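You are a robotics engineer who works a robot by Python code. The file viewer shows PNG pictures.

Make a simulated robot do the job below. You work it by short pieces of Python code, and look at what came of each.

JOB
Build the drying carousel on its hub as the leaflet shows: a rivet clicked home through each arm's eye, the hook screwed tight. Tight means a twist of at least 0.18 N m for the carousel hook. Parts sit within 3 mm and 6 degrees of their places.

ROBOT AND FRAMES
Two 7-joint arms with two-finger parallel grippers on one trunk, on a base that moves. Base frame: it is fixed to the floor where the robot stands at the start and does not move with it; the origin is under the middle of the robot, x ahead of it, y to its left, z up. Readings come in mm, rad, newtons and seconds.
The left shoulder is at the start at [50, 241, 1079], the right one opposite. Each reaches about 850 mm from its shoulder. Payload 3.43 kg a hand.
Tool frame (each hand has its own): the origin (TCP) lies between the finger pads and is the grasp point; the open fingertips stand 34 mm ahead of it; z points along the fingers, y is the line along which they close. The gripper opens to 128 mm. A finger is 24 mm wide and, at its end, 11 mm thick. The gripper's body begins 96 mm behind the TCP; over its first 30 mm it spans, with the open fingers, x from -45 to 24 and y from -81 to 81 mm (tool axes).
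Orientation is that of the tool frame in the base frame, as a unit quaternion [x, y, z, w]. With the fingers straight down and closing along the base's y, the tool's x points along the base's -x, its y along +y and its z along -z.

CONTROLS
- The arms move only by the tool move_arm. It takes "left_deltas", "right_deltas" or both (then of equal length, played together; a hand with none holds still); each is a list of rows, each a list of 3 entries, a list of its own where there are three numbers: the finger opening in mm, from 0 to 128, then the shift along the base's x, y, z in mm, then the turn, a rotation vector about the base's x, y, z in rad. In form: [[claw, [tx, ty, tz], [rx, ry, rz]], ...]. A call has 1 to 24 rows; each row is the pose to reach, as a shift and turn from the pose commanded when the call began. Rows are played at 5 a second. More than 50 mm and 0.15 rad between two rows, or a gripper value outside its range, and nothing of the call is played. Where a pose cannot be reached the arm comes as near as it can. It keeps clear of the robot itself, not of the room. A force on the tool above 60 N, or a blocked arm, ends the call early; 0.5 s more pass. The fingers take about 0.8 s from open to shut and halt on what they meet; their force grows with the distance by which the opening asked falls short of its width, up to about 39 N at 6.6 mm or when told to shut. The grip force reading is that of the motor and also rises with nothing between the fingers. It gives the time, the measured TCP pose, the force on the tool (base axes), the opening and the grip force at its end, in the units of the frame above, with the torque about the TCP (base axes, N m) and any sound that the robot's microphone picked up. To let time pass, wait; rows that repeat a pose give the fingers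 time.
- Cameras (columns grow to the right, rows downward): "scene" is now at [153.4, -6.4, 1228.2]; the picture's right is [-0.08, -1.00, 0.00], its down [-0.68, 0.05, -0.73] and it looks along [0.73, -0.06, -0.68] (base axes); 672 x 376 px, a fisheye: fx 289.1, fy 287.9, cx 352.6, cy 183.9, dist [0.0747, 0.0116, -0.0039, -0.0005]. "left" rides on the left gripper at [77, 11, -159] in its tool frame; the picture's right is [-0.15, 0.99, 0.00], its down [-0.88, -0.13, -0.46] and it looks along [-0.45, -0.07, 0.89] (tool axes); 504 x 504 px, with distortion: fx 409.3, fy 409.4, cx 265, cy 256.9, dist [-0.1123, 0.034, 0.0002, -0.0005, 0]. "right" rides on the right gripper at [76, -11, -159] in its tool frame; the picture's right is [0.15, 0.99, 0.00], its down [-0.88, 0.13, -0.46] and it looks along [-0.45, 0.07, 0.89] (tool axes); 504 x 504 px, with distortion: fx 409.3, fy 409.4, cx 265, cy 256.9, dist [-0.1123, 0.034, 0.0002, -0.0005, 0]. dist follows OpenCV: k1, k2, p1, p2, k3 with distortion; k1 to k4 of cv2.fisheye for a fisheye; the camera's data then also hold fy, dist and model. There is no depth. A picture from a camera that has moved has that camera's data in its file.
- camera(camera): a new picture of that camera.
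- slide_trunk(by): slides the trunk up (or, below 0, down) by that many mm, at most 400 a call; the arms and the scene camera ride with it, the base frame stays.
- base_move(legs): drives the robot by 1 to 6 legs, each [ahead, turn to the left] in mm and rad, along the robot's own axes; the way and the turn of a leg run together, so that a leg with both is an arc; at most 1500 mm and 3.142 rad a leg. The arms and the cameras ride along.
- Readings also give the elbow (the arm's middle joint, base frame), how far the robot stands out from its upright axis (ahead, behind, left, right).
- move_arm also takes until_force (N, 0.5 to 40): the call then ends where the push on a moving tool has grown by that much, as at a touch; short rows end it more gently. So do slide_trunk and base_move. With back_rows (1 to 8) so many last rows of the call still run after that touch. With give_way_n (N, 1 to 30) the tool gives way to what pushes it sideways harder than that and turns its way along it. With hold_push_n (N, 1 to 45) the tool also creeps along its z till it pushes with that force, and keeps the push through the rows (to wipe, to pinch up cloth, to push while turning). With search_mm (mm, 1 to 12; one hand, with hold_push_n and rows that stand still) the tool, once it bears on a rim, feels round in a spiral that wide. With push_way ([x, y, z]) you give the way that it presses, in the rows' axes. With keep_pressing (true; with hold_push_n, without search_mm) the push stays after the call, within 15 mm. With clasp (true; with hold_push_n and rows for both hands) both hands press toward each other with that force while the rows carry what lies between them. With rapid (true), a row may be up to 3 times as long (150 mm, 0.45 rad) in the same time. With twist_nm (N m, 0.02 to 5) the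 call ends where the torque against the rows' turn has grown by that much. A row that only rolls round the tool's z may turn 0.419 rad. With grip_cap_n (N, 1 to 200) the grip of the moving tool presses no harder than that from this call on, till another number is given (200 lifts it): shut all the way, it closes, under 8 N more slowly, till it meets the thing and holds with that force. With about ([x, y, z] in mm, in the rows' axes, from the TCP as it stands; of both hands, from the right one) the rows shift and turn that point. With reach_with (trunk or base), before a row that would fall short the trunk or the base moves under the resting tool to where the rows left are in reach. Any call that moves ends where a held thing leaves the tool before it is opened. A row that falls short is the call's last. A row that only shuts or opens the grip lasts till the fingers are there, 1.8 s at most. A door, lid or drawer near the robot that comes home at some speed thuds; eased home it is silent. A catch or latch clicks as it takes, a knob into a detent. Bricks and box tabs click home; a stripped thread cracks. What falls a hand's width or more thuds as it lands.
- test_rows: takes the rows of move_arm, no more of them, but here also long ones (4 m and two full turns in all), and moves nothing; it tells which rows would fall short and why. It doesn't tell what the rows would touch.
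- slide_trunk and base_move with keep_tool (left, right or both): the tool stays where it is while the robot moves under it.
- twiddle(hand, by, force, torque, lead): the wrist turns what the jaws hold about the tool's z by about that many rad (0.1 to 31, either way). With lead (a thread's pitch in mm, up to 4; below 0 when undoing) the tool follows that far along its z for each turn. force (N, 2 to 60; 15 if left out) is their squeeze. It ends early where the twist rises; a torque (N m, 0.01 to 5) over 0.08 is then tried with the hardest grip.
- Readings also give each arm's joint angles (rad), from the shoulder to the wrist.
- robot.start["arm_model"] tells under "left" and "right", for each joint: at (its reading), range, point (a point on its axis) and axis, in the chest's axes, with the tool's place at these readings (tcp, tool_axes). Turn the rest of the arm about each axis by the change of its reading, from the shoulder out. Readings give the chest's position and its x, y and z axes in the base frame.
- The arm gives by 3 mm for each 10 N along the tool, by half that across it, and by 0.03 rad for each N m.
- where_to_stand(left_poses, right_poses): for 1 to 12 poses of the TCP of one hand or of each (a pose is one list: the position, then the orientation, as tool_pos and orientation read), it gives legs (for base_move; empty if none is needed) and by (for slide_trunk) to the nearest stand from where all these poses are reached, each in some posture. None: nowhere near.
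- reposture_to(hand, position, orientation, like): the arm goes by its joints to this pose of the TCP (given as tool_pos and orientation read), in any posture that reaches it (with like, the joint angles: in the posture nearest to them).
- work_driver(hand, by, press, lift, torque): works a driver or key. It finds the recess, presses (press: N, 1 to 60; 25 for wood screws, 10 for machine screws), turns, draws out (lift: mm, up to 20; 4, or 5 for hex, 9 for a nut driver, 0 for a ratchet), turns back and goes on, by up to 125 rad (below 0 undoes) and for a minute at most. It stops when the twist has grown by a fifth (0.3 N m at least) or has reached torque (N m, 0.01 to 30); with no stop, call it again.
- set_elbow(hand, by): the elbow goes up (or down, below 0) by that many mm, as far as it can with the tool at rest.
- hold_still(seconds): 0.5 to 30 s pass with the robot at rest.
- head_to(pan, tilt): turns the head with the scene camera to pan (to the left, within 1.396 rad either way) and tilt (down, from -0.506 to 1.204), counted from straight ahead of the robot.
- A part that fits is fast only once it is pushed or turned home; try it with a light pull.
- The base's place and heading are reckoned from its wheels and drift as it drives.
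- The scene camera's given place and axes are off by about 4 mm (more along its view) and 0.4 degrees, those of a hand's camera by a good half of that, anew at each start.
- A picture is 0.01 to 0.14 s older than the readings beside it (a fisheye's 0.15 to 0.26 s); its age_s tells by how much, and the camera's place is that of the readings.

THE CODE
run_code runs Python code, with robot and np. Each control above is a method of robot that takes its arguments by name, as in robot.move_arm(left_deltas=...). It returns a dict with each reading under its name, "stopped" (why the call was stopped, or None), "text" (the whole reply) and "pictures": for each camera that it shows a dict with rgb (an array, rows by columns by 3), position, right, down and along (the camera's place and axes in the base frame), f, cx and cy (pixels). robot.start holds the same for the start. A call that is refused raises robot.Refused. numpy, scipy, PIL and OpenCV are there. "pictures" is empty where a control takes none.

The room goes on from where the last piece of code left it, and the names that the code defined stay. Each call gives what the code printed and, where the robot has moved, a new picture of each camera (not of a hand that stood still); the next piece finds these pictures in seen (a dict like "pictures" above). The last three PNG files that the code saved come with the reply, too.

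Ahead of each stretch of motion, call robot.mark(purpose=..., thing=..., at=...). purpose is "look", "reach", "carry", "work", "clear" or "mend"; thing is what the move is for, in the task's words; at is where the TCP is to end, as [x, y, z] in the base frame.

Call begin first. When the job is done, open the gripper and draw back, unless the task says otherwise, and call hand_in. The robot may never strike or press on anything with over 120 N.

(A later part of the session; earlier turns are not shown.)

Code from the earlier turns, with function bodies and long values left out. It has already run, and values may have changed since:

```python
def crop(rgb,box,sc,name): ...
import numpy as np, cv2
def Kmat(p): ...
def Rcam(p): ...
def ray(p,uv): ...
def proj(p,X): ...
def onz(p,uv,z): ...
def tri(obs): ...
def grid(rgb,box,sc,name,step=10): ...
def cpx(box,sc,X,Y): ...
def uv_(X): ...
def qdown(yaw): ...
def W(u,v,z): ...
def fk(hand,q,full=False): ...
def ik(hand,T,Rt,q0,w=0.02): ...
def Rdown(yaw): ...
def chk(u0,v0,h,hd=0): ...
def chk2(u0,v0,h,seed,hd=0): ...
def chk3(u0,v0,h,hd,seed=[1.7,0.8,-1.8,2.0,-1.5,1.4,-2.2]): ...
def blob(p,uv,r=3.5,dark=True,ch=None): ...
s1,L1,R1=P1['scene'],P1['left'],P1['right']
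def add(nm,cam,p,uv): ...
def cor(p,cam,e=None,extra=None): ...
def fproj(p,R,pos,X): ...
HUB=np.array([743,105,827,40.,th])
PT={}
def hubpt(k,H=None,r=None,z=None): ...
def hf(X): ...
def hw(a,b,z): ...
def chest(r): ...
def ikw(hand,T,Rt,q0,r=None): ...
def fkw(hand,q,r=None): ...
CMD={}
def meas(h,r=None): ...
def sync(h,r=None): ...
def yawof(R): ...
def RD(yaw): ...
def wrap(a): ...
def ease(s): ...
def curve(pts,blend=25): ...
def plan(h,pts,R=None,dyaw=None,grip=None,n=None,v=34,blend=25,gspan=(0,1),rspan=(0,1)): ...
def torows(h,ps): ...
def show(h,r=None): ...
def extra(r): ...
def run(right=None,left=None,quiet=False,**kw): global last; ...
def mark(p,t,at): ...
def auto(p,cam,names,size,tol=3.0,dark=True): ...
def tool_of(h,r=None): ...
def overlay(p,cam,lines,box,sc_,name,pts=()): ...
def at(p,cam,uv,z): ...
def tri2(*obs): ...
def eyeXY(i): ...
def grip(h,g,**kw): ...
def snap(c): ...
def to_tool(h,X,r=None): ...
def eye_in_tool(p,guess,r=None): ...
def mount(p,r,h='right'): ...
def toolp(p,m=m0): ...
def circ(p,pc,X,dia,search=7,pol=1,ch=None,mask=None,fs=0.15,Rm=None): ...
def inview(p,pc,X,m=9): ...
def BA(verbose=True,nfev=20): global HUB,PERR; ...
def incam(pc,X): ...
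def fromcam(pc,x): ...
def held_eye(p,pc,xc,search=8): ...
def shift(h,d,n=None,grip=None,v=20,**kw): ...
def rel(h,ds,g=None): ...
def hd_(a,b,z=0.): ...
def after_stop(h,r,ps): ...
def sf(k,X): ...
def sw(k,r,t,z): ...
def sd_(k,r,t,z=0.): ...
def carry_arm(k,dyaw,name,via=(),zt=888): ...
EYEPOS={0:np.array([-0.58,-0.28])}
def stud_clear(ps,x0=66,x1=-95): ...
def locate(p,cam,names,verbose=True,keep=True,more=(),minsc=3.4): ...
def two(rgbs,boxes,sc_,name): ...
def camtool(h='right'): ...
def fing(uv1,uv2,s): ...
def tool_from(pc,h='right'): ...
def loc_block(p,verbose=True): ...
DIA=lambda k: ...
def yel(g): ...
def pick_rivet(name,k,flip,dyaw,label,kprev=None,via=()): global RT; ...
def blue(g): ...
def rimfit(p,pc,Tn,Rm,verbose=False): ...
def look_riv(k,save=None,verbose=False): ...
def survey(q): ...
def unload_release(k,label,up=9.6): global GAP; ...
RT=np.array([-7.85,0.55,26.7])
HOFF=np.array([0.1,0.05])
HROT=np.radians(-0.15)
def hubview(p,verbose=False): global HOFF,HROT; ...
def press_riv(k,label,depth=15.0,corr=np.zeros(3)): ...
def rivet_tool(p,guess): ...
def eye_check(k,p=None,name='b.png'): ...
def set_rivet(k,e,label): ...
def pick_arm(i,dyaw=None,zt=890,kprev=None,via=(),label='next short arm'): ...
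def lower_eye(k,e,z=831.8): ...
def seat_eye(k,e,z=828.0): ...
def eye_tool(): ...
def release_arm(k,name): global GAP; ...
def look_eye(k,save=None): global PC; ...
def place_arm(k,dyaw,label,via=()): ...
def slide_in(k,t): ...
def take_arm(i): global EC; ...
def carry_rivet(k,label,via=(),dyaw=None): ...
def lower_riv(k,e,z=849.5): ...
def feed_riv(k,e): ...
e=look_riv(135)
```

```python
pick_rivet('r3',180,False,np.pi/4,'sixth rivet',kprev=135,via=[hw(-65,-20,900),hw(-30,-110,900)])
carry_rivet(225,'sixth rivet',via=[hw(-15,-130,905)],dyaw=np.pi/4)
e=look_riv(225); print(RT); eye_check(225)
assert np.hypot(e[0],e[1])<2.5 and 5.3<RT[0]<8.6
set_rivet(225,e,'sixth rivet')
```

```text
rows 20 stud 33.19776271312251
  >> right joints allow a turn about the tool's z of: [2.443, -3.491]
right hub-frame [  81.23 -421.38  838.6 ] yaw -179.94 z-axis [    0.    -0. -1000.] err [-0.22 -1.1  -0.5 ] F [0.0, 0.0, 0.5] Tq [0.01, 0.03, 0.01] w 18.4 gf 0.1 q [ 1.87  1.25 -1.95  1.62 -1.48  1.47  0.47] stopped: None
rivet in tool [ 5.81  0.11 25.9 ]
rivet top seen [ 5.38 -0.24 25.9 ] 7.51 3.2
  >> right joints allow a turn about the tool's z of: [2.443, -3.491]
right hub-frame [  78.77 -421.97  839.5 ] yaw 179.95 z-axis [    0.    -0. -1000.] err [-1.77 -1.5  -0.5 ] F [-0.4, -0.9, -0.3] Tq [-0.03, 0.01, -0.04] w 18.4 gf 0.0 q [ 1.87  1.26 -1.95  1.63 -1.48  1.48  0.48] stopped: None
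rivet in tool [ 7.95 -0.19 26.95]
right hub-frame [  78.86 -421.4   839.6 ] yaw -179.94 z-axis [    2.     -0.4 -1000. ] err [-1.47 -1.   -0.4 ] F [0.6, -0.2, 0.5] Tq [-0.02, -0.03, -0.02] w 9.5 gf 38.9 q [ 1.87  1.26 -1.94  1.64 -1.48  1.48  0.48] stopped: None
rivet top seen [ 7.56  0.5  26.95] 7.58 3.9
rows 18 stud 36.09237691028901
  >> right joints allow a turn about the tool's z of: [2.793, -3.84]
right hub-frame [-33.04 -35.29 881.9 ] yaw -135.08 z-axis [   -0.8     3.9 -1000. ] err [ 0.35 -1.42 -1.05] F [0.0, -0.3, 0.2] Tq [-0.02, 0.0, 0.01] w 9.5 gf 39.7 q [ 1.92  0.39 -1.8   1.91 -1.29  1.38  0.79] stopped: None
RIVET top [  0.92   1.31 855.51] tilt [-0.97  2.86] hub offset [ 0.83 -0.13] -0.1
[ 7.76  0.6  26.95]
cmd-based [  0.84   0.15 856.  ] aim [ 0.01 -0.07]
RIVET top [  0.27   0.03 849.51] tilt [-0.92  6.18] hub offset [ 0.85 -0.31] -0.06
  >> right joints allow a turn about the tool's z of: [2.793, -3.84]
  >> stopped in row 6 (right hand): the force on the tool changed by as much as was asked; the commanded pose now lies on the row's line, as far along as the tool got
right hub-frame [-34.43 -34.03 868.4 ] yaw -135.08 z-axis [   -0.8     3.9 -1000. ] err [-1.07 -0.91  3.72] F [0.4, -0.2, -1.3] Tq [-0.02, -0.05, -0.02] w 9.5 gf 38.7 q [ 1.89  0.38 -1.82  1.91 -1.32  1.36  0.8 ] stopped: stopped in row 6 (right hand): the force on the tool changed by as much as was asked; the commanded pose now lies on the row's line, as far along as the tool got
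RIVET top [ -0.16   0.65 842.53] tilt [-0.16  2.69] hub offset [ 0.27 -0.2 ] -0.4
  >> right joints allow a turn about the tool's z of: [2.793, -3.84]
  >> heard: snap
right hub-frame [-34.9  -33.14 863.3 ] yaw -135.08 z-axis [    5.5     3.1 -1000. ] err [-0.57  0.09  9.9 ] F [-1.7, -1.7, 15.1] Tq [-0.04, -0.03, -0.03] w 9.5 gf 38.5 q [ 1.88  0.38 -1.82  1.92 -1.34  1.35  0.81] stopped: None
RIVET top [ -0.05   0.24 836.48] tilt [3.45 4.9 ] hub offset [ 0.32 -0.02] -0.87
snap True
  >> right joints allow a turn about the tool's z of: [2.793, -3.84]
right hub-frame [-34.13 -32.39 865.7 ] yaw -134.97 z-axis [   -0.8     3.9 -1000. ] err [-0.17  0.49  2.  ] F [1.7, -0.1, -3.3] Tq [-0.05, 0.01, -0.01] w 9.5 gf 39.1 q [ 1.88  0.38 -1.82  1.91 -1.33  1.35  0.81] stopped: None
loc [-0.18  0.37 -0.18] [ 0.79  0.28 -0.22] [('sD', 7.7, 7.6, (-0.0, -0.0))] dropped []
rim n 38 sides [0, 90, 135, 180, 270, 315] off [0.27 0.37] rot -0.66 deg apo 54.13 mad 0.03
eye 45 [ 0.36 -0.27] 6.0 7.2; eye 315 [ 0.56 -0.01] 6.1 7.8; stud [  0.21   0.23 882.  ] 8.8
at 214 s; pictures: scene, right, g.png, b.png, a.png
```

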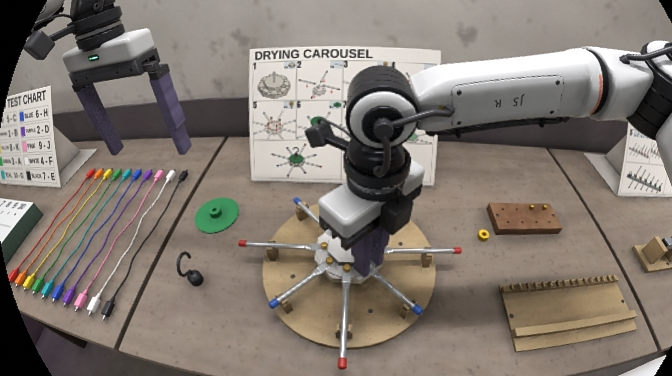

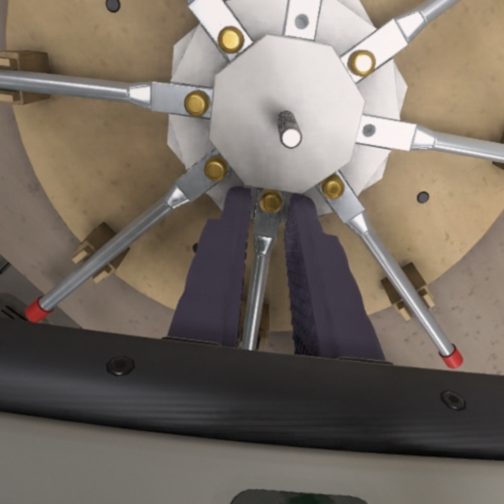

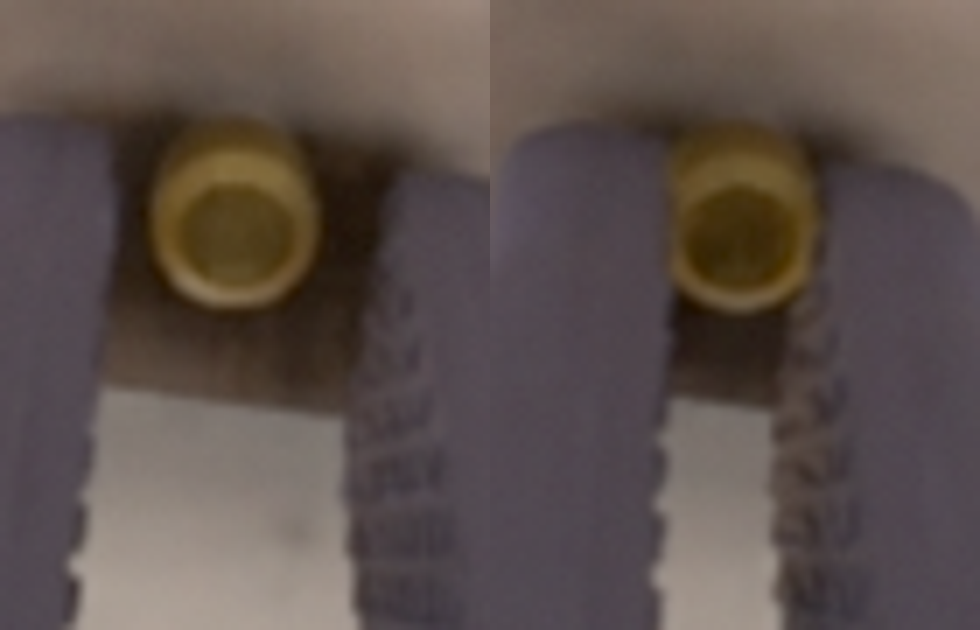

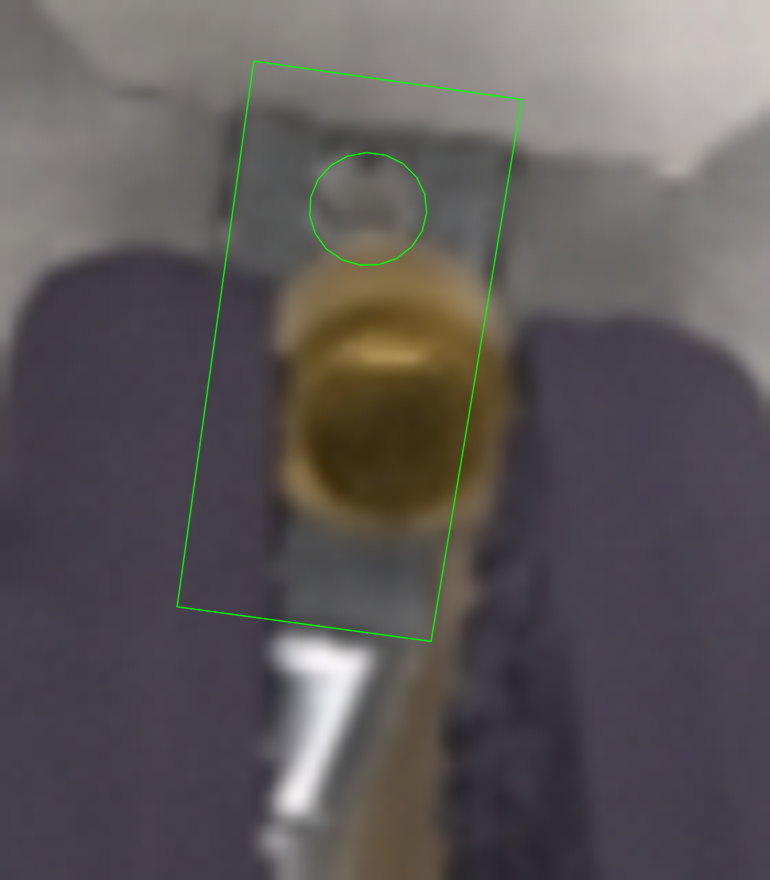

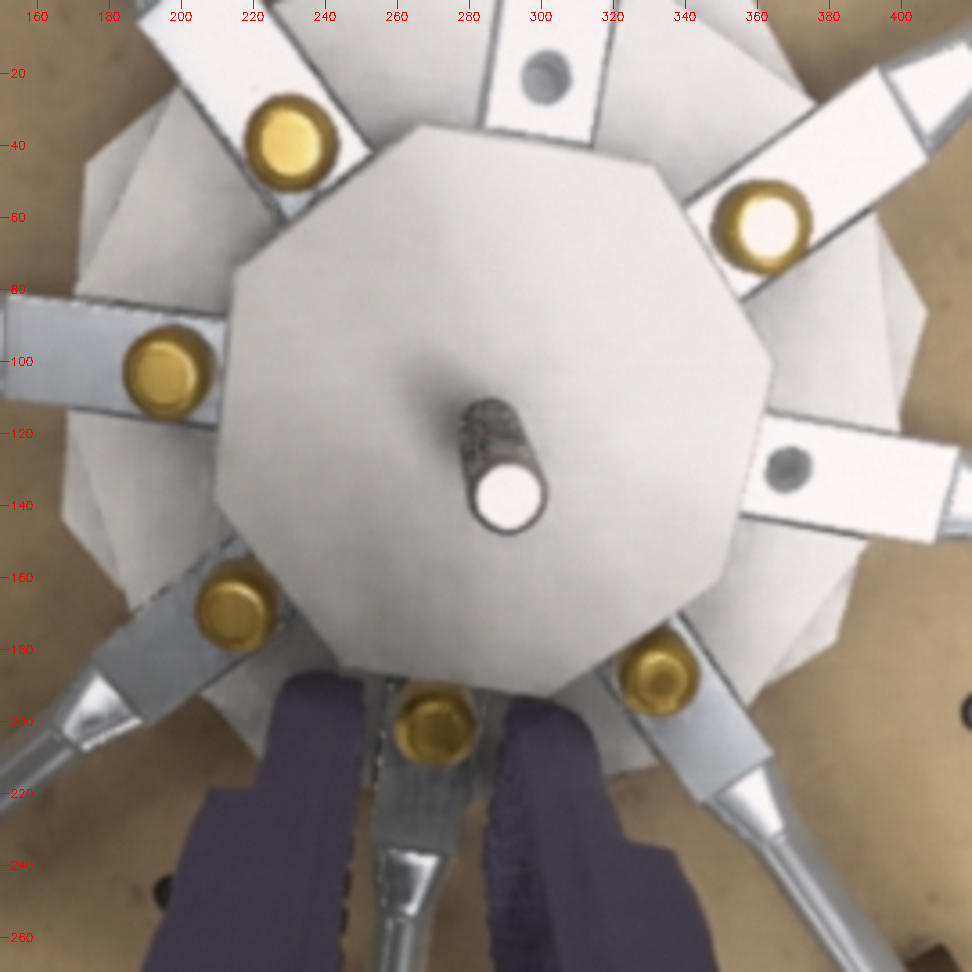

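```python
def set_rivet(k,e,label):
    lower_riv(k,e); e=look_riv(k)
    assert np.hypot(e[0],e[1])<1.9
    r=feed_riv(k,e); e=look_riv(k)
    assert r['stopped'] and 839.5<e[2]<843.8 and np.hypot(e[0],e[1])<1.3,'check depth'
    r,heard,e,T0=press_riv(k,label); print('snap',heard)
    assert heard,'no snap'
    if r['stopped']: print('stopped by force; unload by hand'); return
    unload_release(k,label,9.4)
pick_rivet('r7',270,False,np.pi/4,'seventh rivet',kprev=225,via=[hw(-15,-130,900)])
carry_rivet(315,'seventh rivet',dyaw=np.pi/4)
e=look_riv(315); print(RT); eye_check(315)
assert np.hypot(e[0],e[1])<2.5 and 5.3<RT[0]<8.6
set_rivet(315,e,'seventh rivet')
```

```text
rows 18 stud 33.98104181108594
  >> right joints allow a turn about the tool's z of: [4.189, -1.745]
right hub-frame [ 121.81 -427.06  842.5 ] yaw -89.88 z-axis [   -3.3     5.  -1000. ] err [-1.25  1.03  3.4 ] F [0.5, -0.2, 0.4] Tq [-0.03, -0.02, -0.02] w 18.2 gf 0.1 q [ 1.81  1.13 -1.9   1.41 -1.45  1.48 -1.2 ] stopped: None
rivet in tool [ 7.02  0.95 31.83]
rivet top seen [ 6.59  1.58 31.83] 7.36 8.3
  >> right joints allow a turn about the tool's z of: [4.189, -1.745]
right hub-frame [ 123.72 -426.7   837.6 ] yaw -89.88 z-axis [   -3.3     5.  -1000. ] err [0.22 0.76 3.54] F [-0.1, -0.4, -0.8] Tq [0.0, 0.0, 0.04] w 18.2 gf 0.1 q [ 1.8   1.13 -1.9   1.4  -1.45  1.47 -1.2 ] stopped: None
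rivet in tool [ 6.9  -1.05 26.17]
right hub-frame [ 123.76 -428.09  837.5 ] yaw -89.88 z-axis [   -3.3     5.  -1000. ] err [-0.28 -0.54  3.44] F [-0.3, 0.0, -0.7] Tq [0.02, 0.01, -0.01] w 9.6 gf 38.9 q [ 1.8   1.13 -1.9   1.41 -1.45  1.47 -1.2 ] stopped: None
rivet top seen [ 6.48  0.34 26.17] 7.08 8.5
rows 19 stud 35.21529582099323
  >> right joints allow a turn about the tool's z of: [4.363, -1.92]
right hub-frame [ 33.32 -33.95 884.3 ] yaw -45.12 z-axis [    3.9     2.2 -1000. ] err [-0.14 -0.43  2.13] F [0.1, -0.1, 1.1] Tq [0.03, 0.01, -0.03] w 9.6 gf 38.8 q [ 1.83  0.37 -1.74  1.66 -1.34  1.47 -0.97] stopped: None
RIVET top [  1.01   0.35 858.7 ] tilt [1.76 0.8 ] hub offset [0.34 0.24] -0.73
[ 6.69  0.6  26.17]
cmd-based [  0.46   0.56 856.  ] aim [ 0.28 -0.  ]
RIVET top [  0.21  -0.38 850.85] tilt [2.94 0.83] hub offset [0.43 0.12] -0.71
  >> right joints allow a turn about the tool's z of: [4.363, -1.92]
  >> stopped in row 6 (right hand): the force on the tool changed by as much as was asked; the commanded pose now lies on the row's line, as far along as the tool got
right hub-frame [ 32.48 -32.45 867.7 ] yaw -45.12 z-axis [    3.9     2.2 -1000. ] err [0.03 0.97 6.73] F [-0.2, 0.1, 0.0] Tq [-0.02, 0.02, 0.03] w 9.6 gf 38.7 q [ 1.8   0.36 -1.76  1.67 -1.37  1.44 -0.96] stopped: stopped in row 6 (right hand): the force on the tool changed by as much as was asked; the commanded pose now lies on the row's line, as far along as the tool got
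RIVET top [  0.2    0.   841.24] tilt [0.85 2.53] hub offset [-0.    0.46] -0.01
  >> right joints allow a turn about the tool's z of: [4.363, -1.92]
  >> heard: snap
right hub-frame [ 33.57 -33.51 860.7 ] yaw -45.19 z-axis [  11.7   -0.6 -999.9] err [ 1.23 -0.43  8.  ] F [-0.3, -3.8, 20.6] Tq [-0.05, 0.08, 0.03] w 9.6 gf 39.1 q [ 1.78  0.37 -1.77  1.68 -1.39  1.43 -0.96] stopped: None
RIVET top [  0.33  -0.2  834.87] tilt [11.78 -0.6 ] hub offset [ 0.92 -0.44] 0.34
snap True
  >> right joints allow a turn about the tool's z of: [4.363, -1.92]
right hub-frame [ 32.3  -34.37 862.4 ] yaw -45.02 z-axis [    6.7     2.8 -1000. ] err [-0.87 -0.73  0.3 ] F [2.5, 1.2, 2.8] Tq [0.07, -0.1, -0.05] w 9.6 gf 39.2 q [ 1.79  0.37 -1.76  1.68 -1.38  1.43 -0.96] stopped: None
loc [ 0.21 -0.07  0.12] [-0.13 -0.47 -0.03] [('sC', 7.6, 7.7, (0.0, 0.0))] dropped []
rim n 36 sides [0, 45, 90, 180, 225, 270] off [-0.19 -0.01] rot -0.84 deg apo 54.09 mad 0.03
eye 45 [ 0.55 -0.3 ] 5.9 9.5; stud [ -0.29   0.2  882.  ] 9.0
at 231 s; pictures: scene, right, g.png, b.png, a.png
```

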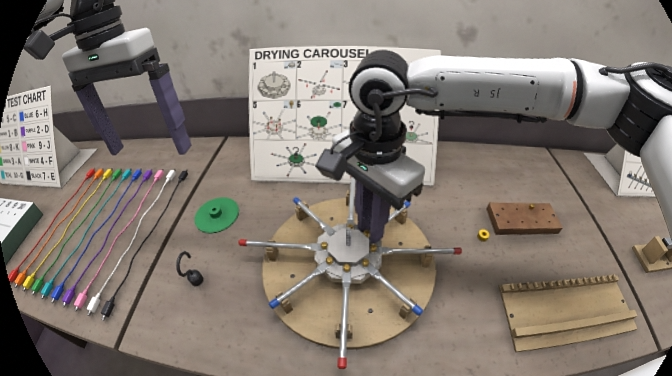

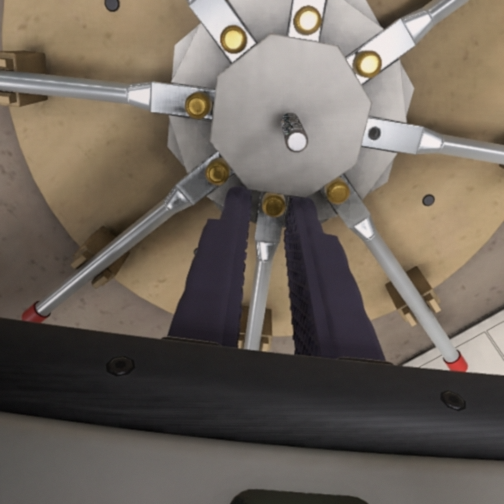

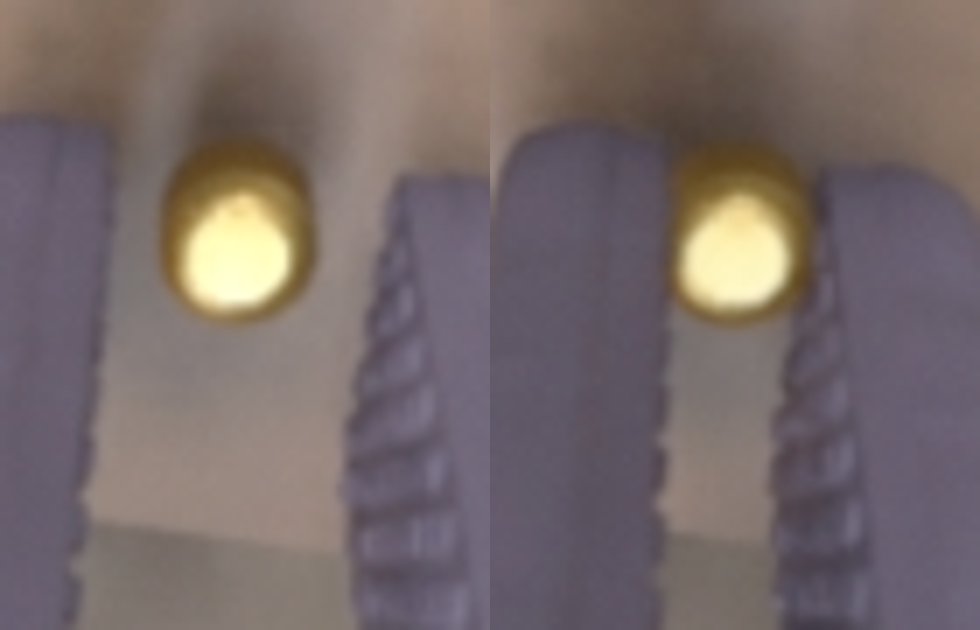

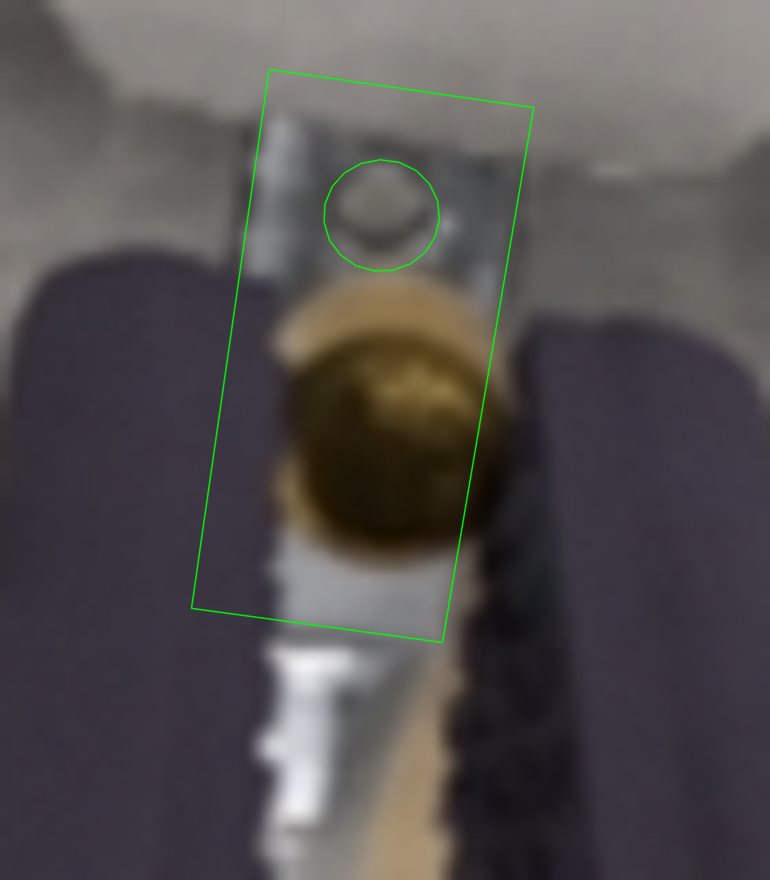

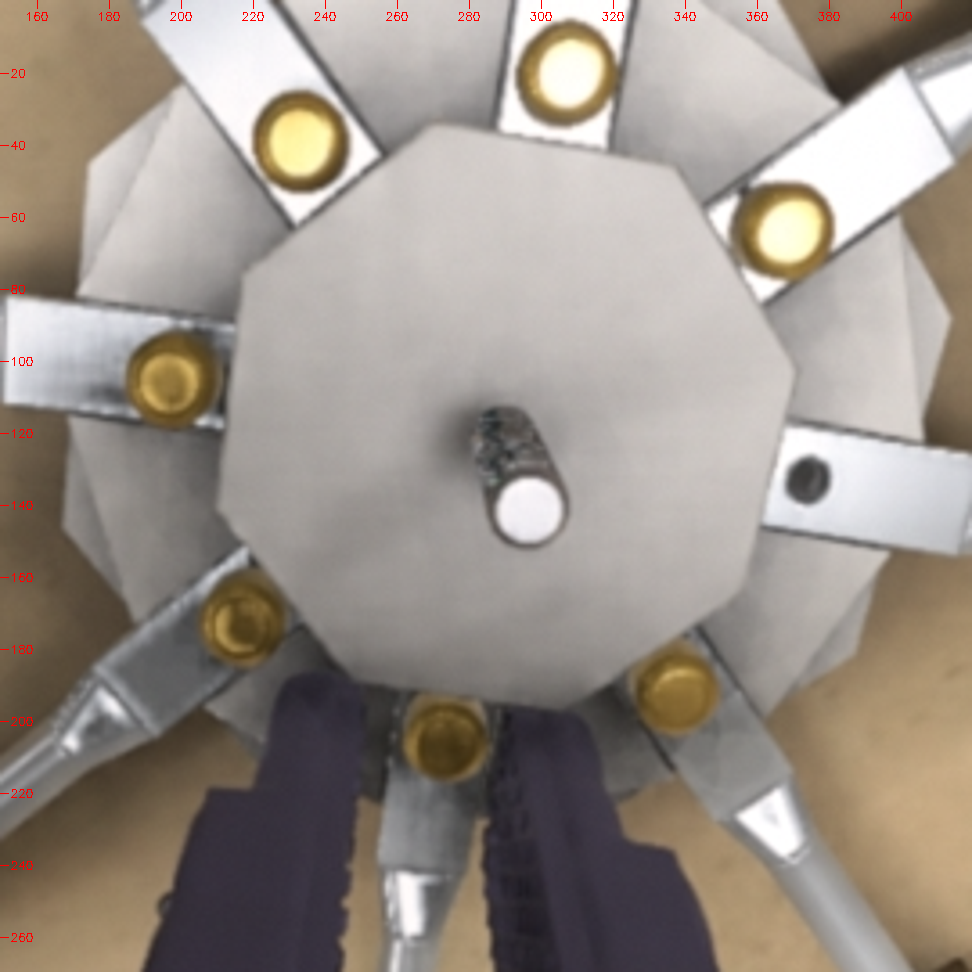

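```python
pick_rivet('r6',0,False,np.pi/4,'eighth rivet',kprev=315)
carry_rivet(45,'eighth rivet',via=[hw(75,-60,905),hw(65,15,905)],dyaw=np.pi/4)
e=look_riv(45); print(RT); eye_check(45)
assert np.hypot(e[0],e[1])<2.5 and 5.3<RT[0]<8.6
set_rivet(45,e,'eighth rivet')
```

```text
rows 16 stud 33.70472683614958
  >> right joints allow a turn about the tool's z of: [5.585, -0.349]
right hub-frame [ 131.9  -388.76  837.7 ] yaw 0.17 z-axis [    0.8     3.9 -1000. ] err [ 0.2  -2.07 -1.4 ] F [0.7, 0.1, -0.7] Tq [0.03, -0.04, 0.01] w 18.4 gf 0.0 q [ 1.73  1.07 -1.79  1.43 -1.48  1.5  -2.68] stopped: None
rivet in tool [ 9.21  2.   25.39]
rivet top seen [ 8.92  0.7  25.39] 7.92 3.3
  >> right joints allow a turn about the tool's z of: [5.585, -0.349]
right hub-frame [ 130.42 -386.78  839.2 ] yaw 0.17 z-axis [    2.4     1.6 -1000. ] err [ 1.08 -1.89 -1.31] F [0.5, 0.3, 0.1] Tq [0.02, -0.01, -0.01] w 18.4 gf 0.1 q [ 1.73  1.07 -1.79  1.44 -1.48  1.5  -2.67] stopped: None
rivet in tool [ 7.15 -0.11 26.82]
right hub-frame [ 130.55 -386.83  839.3 ] yaw 0.17 z-axis [    2.4     1.6 -1000. ] err [ 1.18 -1.99 -1.21] F [-0.3, 1.1, 0.1] Tq [0.02, 0.0, 0.0] w 9.2 gf 39.2 q [ 1.73  1.07 -1.79  1.44 -1.48  1.5  -2.67] stopped: None
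rivet top seen [ 6.57 -0.54 26.82] 7.66 3.3
rows 20 stud 35.32386876517584
  >> right joints allow a turn about the tool's z of: [5.934, -0.349]
right hub-frame [ 34.76  31.95 881.4 ] yaw 44.81 z-axis [    5.5     3.1 -1000. ] err [ 0.44 -1.46 -1.42] F [0.5, 0.7, 0.2] Tq [0.02, -0.01, 0.03] w 9.2 gf 39.2 q [ 1.77  0.17 -1.68  1.47 -1.37  1.51 -2.52] stopped: None
RIVET top [  0.23  -0.96 854.7 ] tilt [3.54 4.87] hub offset [ 0.23 -0.18] -0.86
[ 6.86  0.6  26.82]
cmd-based [  0.42   0.99 856.  ] aim [ 0.27 -0.15]
RIVET top [ -0.43  -0.33 849.8 ] tilt [5.31 3.43] hub offset [ 0.01 -0.16] -0.9
  >> right joints allow a turn about the tool's z of: [5.934, -0.349]
  >> stopped in row 6 (right hand): the force on the tool changed by as much as was asked; the commanded pose now lies on the row's line, as far along as the tool got
right hub-frame [ 33.55  31.22 867.6 ] yaw 44.81 z-axis [    3.5     2.7 -1000. ] err [-1.32 -1.74  2.93] F [-1.5, 0.1, -1.6] Tq [-0.02, -0.01, -0.02] w 9.2 gf 39.0 q [ 1.74  0.16 -1.69  1.48 -1.39  1.49 -2.51] stopped: stopped in row 6 (right hand): the force on the tool changed by as much as was asked; the commanded pose now lies on the row's line, as far along as the tool got
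RIVET top [ -0.32   0.2  841.54] tilt [3.46 1.84] hub offset [ 0.29 -0.03] -0.6
  >> right joints allow a turn about the tool's z of: [5.934, -0.349]
  >> heard: snap
right hub-frame [ 33.02  33.28 862.4 ] yaw 44.81 z-axis [   9.4    3.9 -999.9] err [-0.42  0.36  9.8 ] F [0.4, 0.2, 15.4] Tq [-0.08, 0.13, -0.01] w 9.2 gf 38.9 q [ 1.73  0.16 -1.7   1.48 -1.41  1.48 -2.5 ] stopped: None
RIVET top [ -0.19   0.12 835.7 ] tilt [8.98 3.6 ] hub offset [0.91 0.52] 0.37
snap True
  >> right joints allow a turn about the tool's z of: [5.934, -0.349]
right hub-frame [ 33.86  33.09 863.7 ] yaw 44.81 z-axis [    1.6     2.3 -1000. ] err [-0.32 -0.14  1.7 ] F [0.2, -0.9, 2.2] Tq [-0.05, 0.05, 0.01] w 9.2 gf 39.3 q [ 1.73  0.16 -1.7   1.48 -1.4   1.49 -2.51] stopped: None
loc [ 0.02 -0.32 -0.17] [-0.7  -0.01 -0.07] [('sB', 7.7, 6.6, (-0.0, -0.0))] dropped []
rim n 36 sides [0, 90, 135, 180, 270, 315] off [0.61 0.22] rot 0.03 deg apo 53.94 mad 0.03
stud [ -0.57  -3.32 882.  ] 2.0
at 246 s; pictures: scene, right, g.png, b.png, a.png
```

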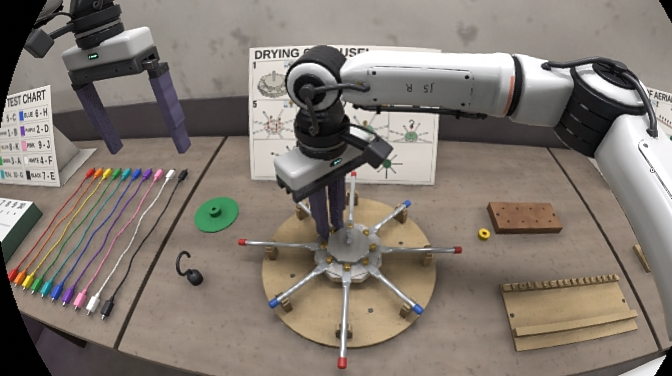

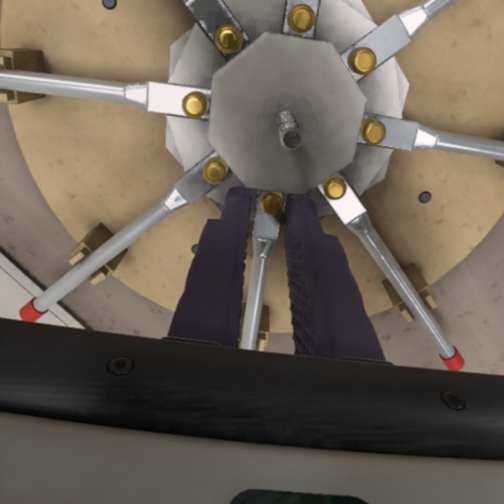

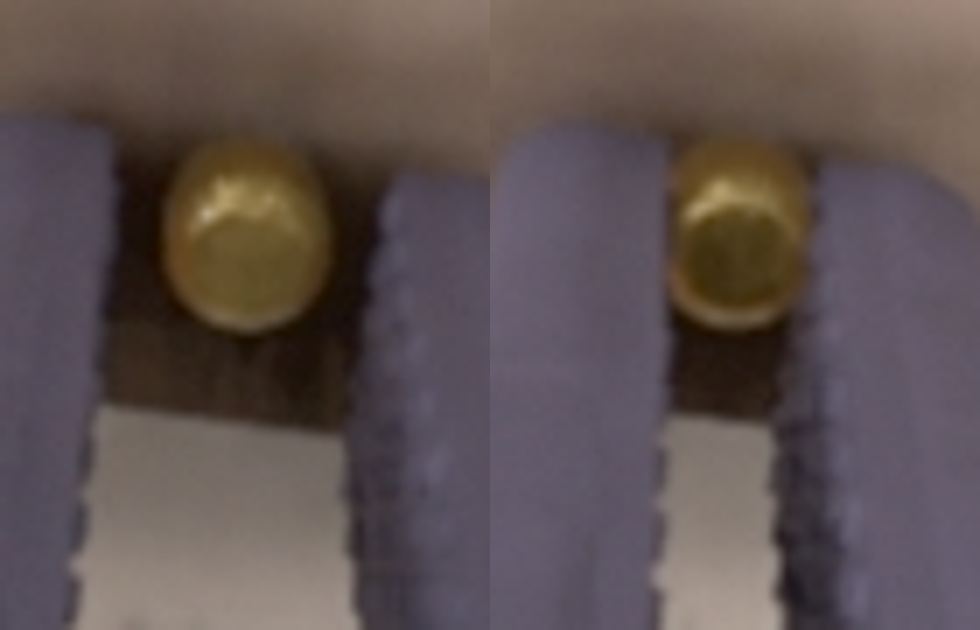

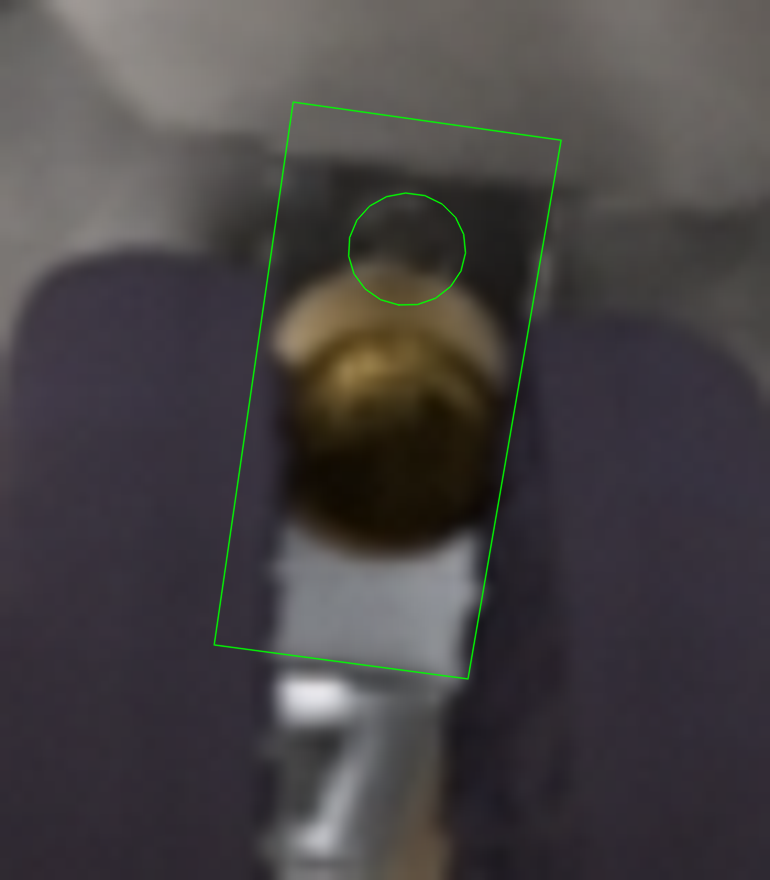

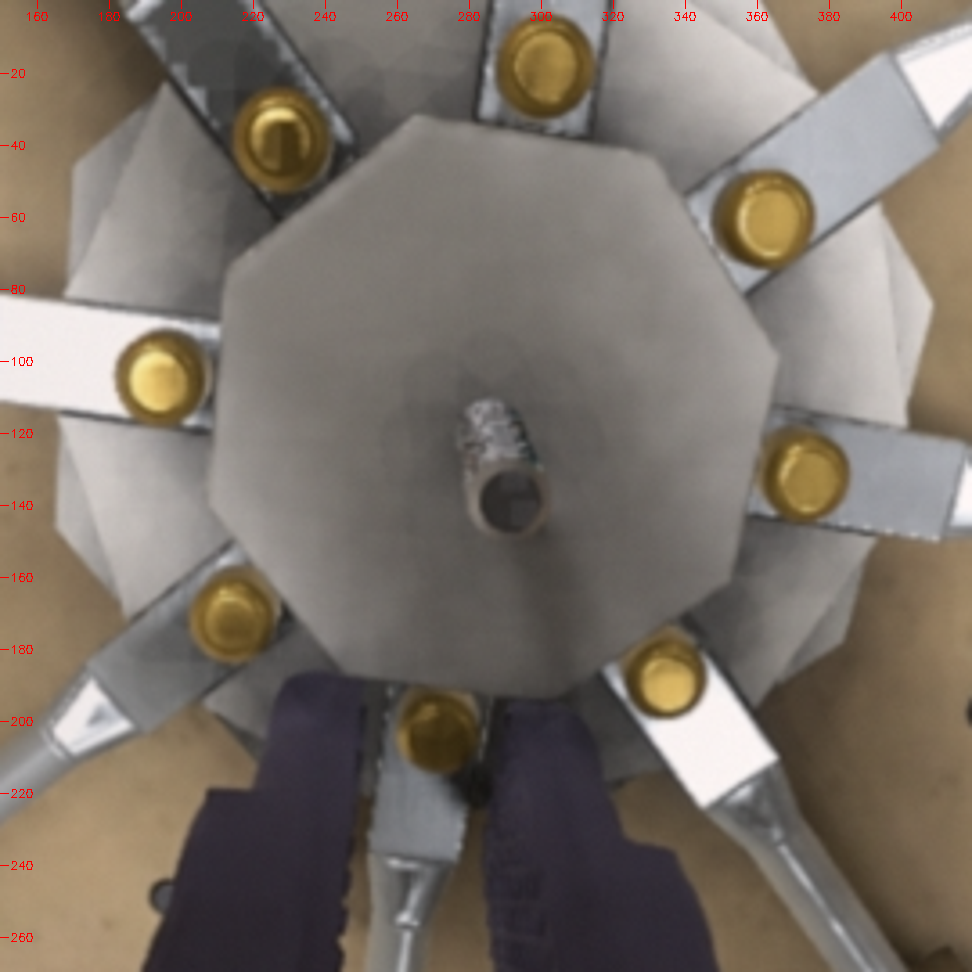

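```python
L2=snap('left'); s3=snap('scene'); show('left')
grid(L2['rgb'],(195,135,315,255),8,'a.png',10)
grid(L2['rgb'],(165,0,245,80),10,'b.png',10)
grid(s1['rgb'],(170,190,250,295),10,'c.png',10)
```

```text
left hub-frame [  37.7   311.76 1029.7 ] yaw 0.17 z-axis [   -2.      0.4 -1000. ] err [ 0.34  1.56 -0.3 ] F [0.1, 0.6, -0.8] Tq [0.02, -0.03, -0.01] w 128.1 gf 0.1 q [ 2.14  0.79 -1.82  1.44 -1.2   1.79 -2.62] stopped: None
at 246 s; pictures: a.png, b.png, c.png
```

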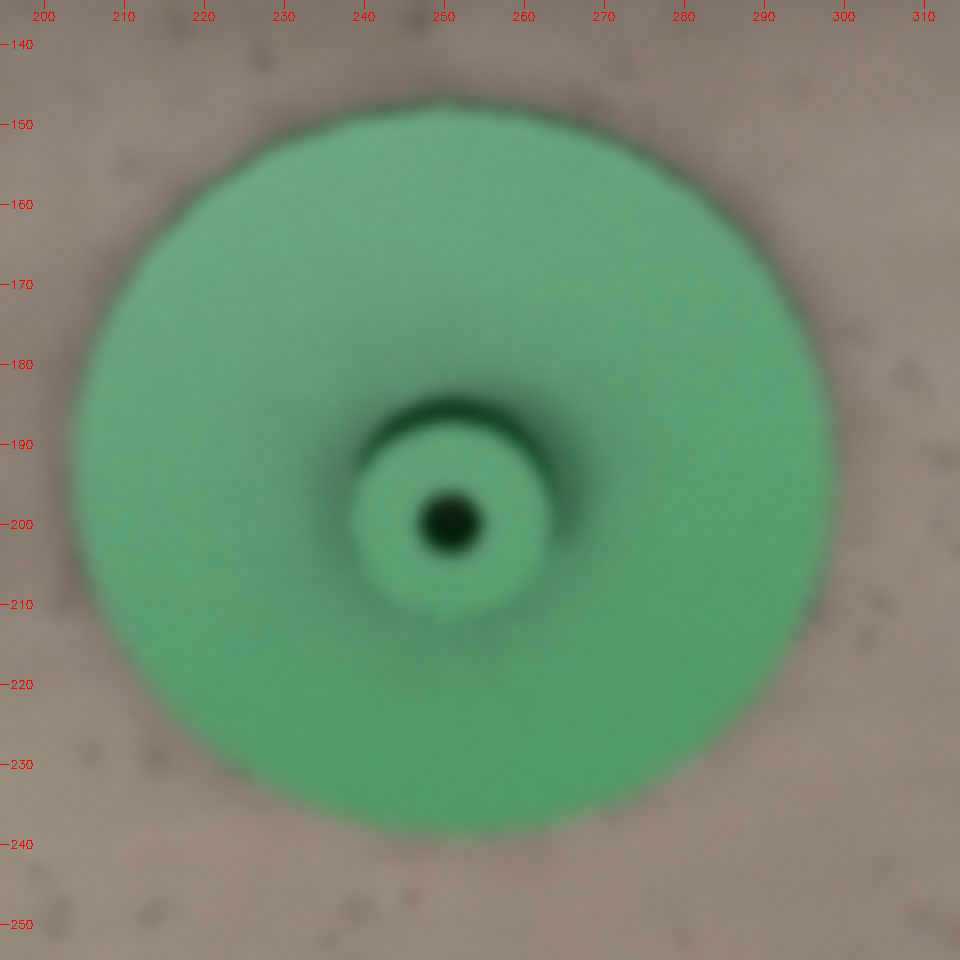

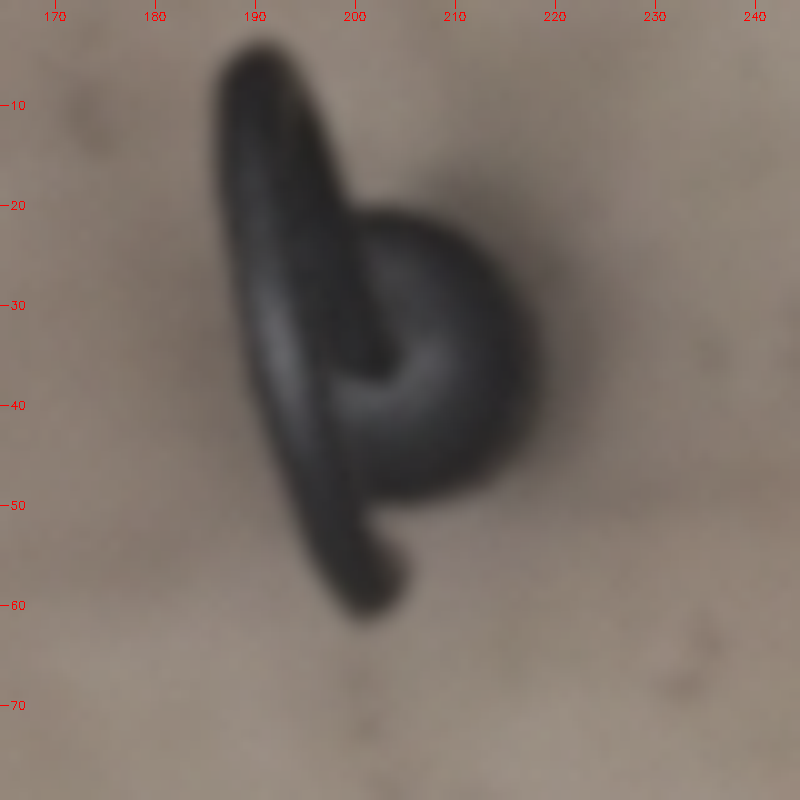

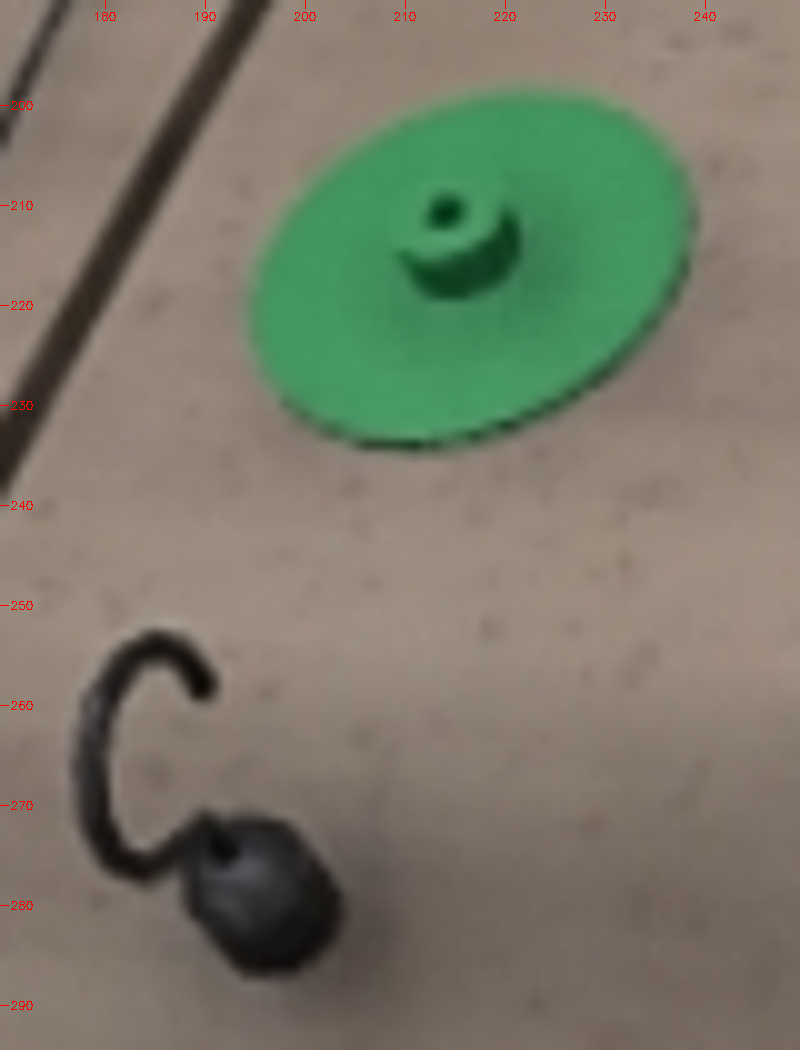

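```python
def pcor(p,cam): return cor(p,cam,extra=PERR.get(id(p)))
s1c=pcor(s1,'scene'); L1c=pcor(L1,'left'); L2c=locate(L2,'left',['sB','sC'],keep=False)
def t3(*obs):
    X,res=tri(obs); return hf(X),res
caph=t3((s1c,cpx((170,190),10,446,212)),(L2c,cpx((195,135),8,450,523))); print('cap hole',caph)
def green(g): return g[...,1]-g[...,0]
X=hw(*caph[0]); ZT=781.0
for zz in (781,783,785):
    uv,d,s=circ(L2,L2c,np.r_[X[:2],zz],97,4,pol=-1,ch=green,fs=0.1); uv2,d2,s2=circ(s1,s1c,np.r_[X[:2],zz],97,3,pol=-1,ch=green,fs=0.1)
    print(zz,hf(onz(L2c,uv,zz)),round(d,1),hf(onz(s1c,uv2,zz)),round(d2,1))
for xy in [(350,520),(553,520),(417,523),(485,523)]: print(hf(onz(L2c,cpx((195,135),8,*xy),X[2])))
print('hook stem',t3((s1c,cpx((170,190),10,225,850)),(L2c,cpx((165,0),10,375,355)),(L1c,cpx((350,30),5,262,178))))
print('hook tip',t3((s1c,cpx((170,190),10,203,687)),(L2c,cpx((165,0),10,383,572)),(L1c,cpx((350,30),5,287,266))))
print('table z: rack screw',PT['rs1'][2],'jig',PT['sA'][2],'wash',PT['wash'][2])
print('seam',t3((s1c,cpx((170,190),10,250,5)),(L2c,(338,200))))
```

```text
loc [-0.01  0.28  0.74] [-0.7   0.08  1.52] [('sB', 7.5, 5.8, (-0.0, -0.1)), ('sC', 6.8, 6.3, (0.0, 0.1))] dropped []
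cap hole (array([ 95.3 , 287.25, 798.52]), [array([-0.2,  0.2]), array([-0.2,  0.5])])
781 [ 95.84 287.27 781.  ] 99.9 [ 97.87 288.81 781.  ] 99.4
783 [ 95.19 287.41 783.  ] 99.5 [ 96.25 287.48 783.  ] 99.4
785 [ 94.56 287.58 785.  ] 99.1 [ 94.63 286.15 785.  ] 99.3
[ 92.69 275.12 798.52]
[ 96.2  300.45 798.52]
[ 94.25 283.42 798.52]
[ 95.43 291.91 798.52]
hook stem (array([-60.38, 269.49, 805.51]), [array([-0.2,  0.1]), array([-0.1, -0.1]), array([-0.3,  0.4])])
hook tip (array([-42.55, 269.96, 830.  ]), [array([-0.3,  0.3]), array([-0.5,  0.4]), array([0.1, 0.3])])
table z: rack screw 786.2153308407046 jig 792.0392551972566 wash 791.3341908722988
seam (array([119.52, 360.07, 812.94]), [array([-7.5,  6.4]), array([-11.8,  18.8])])
at 246 s; pictures: none, as the robot has not moved
```

```python
PT['cap']=hw(95.3,287.3,798.5); PT['nut']=hw(-60.4,269.5,805.5)
RL=RD(HUB[4]+np.radians(45)); TL=hw(95.3,287.3,851)
pl_=plan('left',[hw(90,290,900),TL],R=RL,grip=40,n=17)
RW=RD(HUB[4]-np.pi/4); TW=np.r_[PT['wash'][:2],842.]
T0,R0_,g=CMD['right']; sv=CMD['right']; out=sd_(45,1.5,0)
ps=rel('right',[out*0.6+[0,0,6],out+[0,0,20]]); CMD['right']=[ps[-1][1],R0_,g]
ps+=plan('right',[np.r_[(T0+out*8)[:2],903],hw(65,15,900),hw(68,-100,895),np.r_[TW[:2],880],TW+[0,0,5]],R=RW,dyaw=-np.pi/2,grip=31,blend=35,rspan=(0.1,1))+[(31,TW,RW)]; CMD['right']=sv
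print(len(ps),stud_clear(ps,14,-14))
Tl0=CMD['left'][0]
def row(T,yaw): return [40,[float(x) for x in T-Tl0],[0,0,float(np.radians(yaw))]]
t=robot.test_rows(left_deltas=[row(TL,45),row(hw(95.3,287.3,820),45),row(hw(0,0,930),110),row(hw(0,0,880),110),row(hw(-60,270,825),180),row(hw(0,0,925),265),row(hw(0,0,910),100),row(hw(0,0,910),-60)]); print(t['text'])
assert stud_clear(ps,14,-14)>28
mark('reach','cap (left hand) and yellow spacer (right hand)',TL)
r=run(right=ps,left=pl_)
L3=snap('left'); R5=snap('right')
two([L2['rgb'],L3['rgb']],[(110,195,160,265),(205,190,255,260)],11,'a.png')
two([L2['rgb'],L3['rgb']],[(385,160,435,230),(295,170,345,240)],11,'b.png')
```

```text
16 34.59188005660891
left hand would fall short: row 3, 4, 5, 6, 7, 8 (row 3: the arm would meet the other arm; short by 175.0 mm and 0.611 rad; no clear posture reaches the last pose from here; it does with the base 100.0 mm ahead and 0.0 to the left; it does with the tool turned by [0.07, -0.524, 0.0] rad about the base axes; with reach_with the robot looks for a place from which the rows are in reach)
  >> left joints allow a turn about the tool's z of: [1.047, -4.887]
  >> right joints allow a turn about the tool's z of: [4.363, -1.571]
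right hub-frame [  65.64 -260.46  843.5 ] yaw -44.87 z-axis [   -1.1    -1.7 -1000. ] err [ 1.55 -0.23  1.5 ] F [0.2, 0.0, 0.2] Tq [-0.02, 0.02, 0.02] w 31.4 gf 0.1 q [ 1.82  0.98 -1.87  1.83 -1.46  1.46 -1.42] stopped: None
left hub-frame [ 95.93 289.91 849.7 ] yaw 45.28 z-axis [   -0.8     3.9 -1000. ] err [ 1.58  2.17 -1.3 ] F [0.0, -0.7, -0.2] Tq [0.01, -0.01, 0.0] w 40.2 gf 0.1 q [ 1.84  0.68 -1.96  1.37 -1.31  1.41 -1.83] stopped: None
at 250 s; pictures: scene, right, left, a.png, b.png
```

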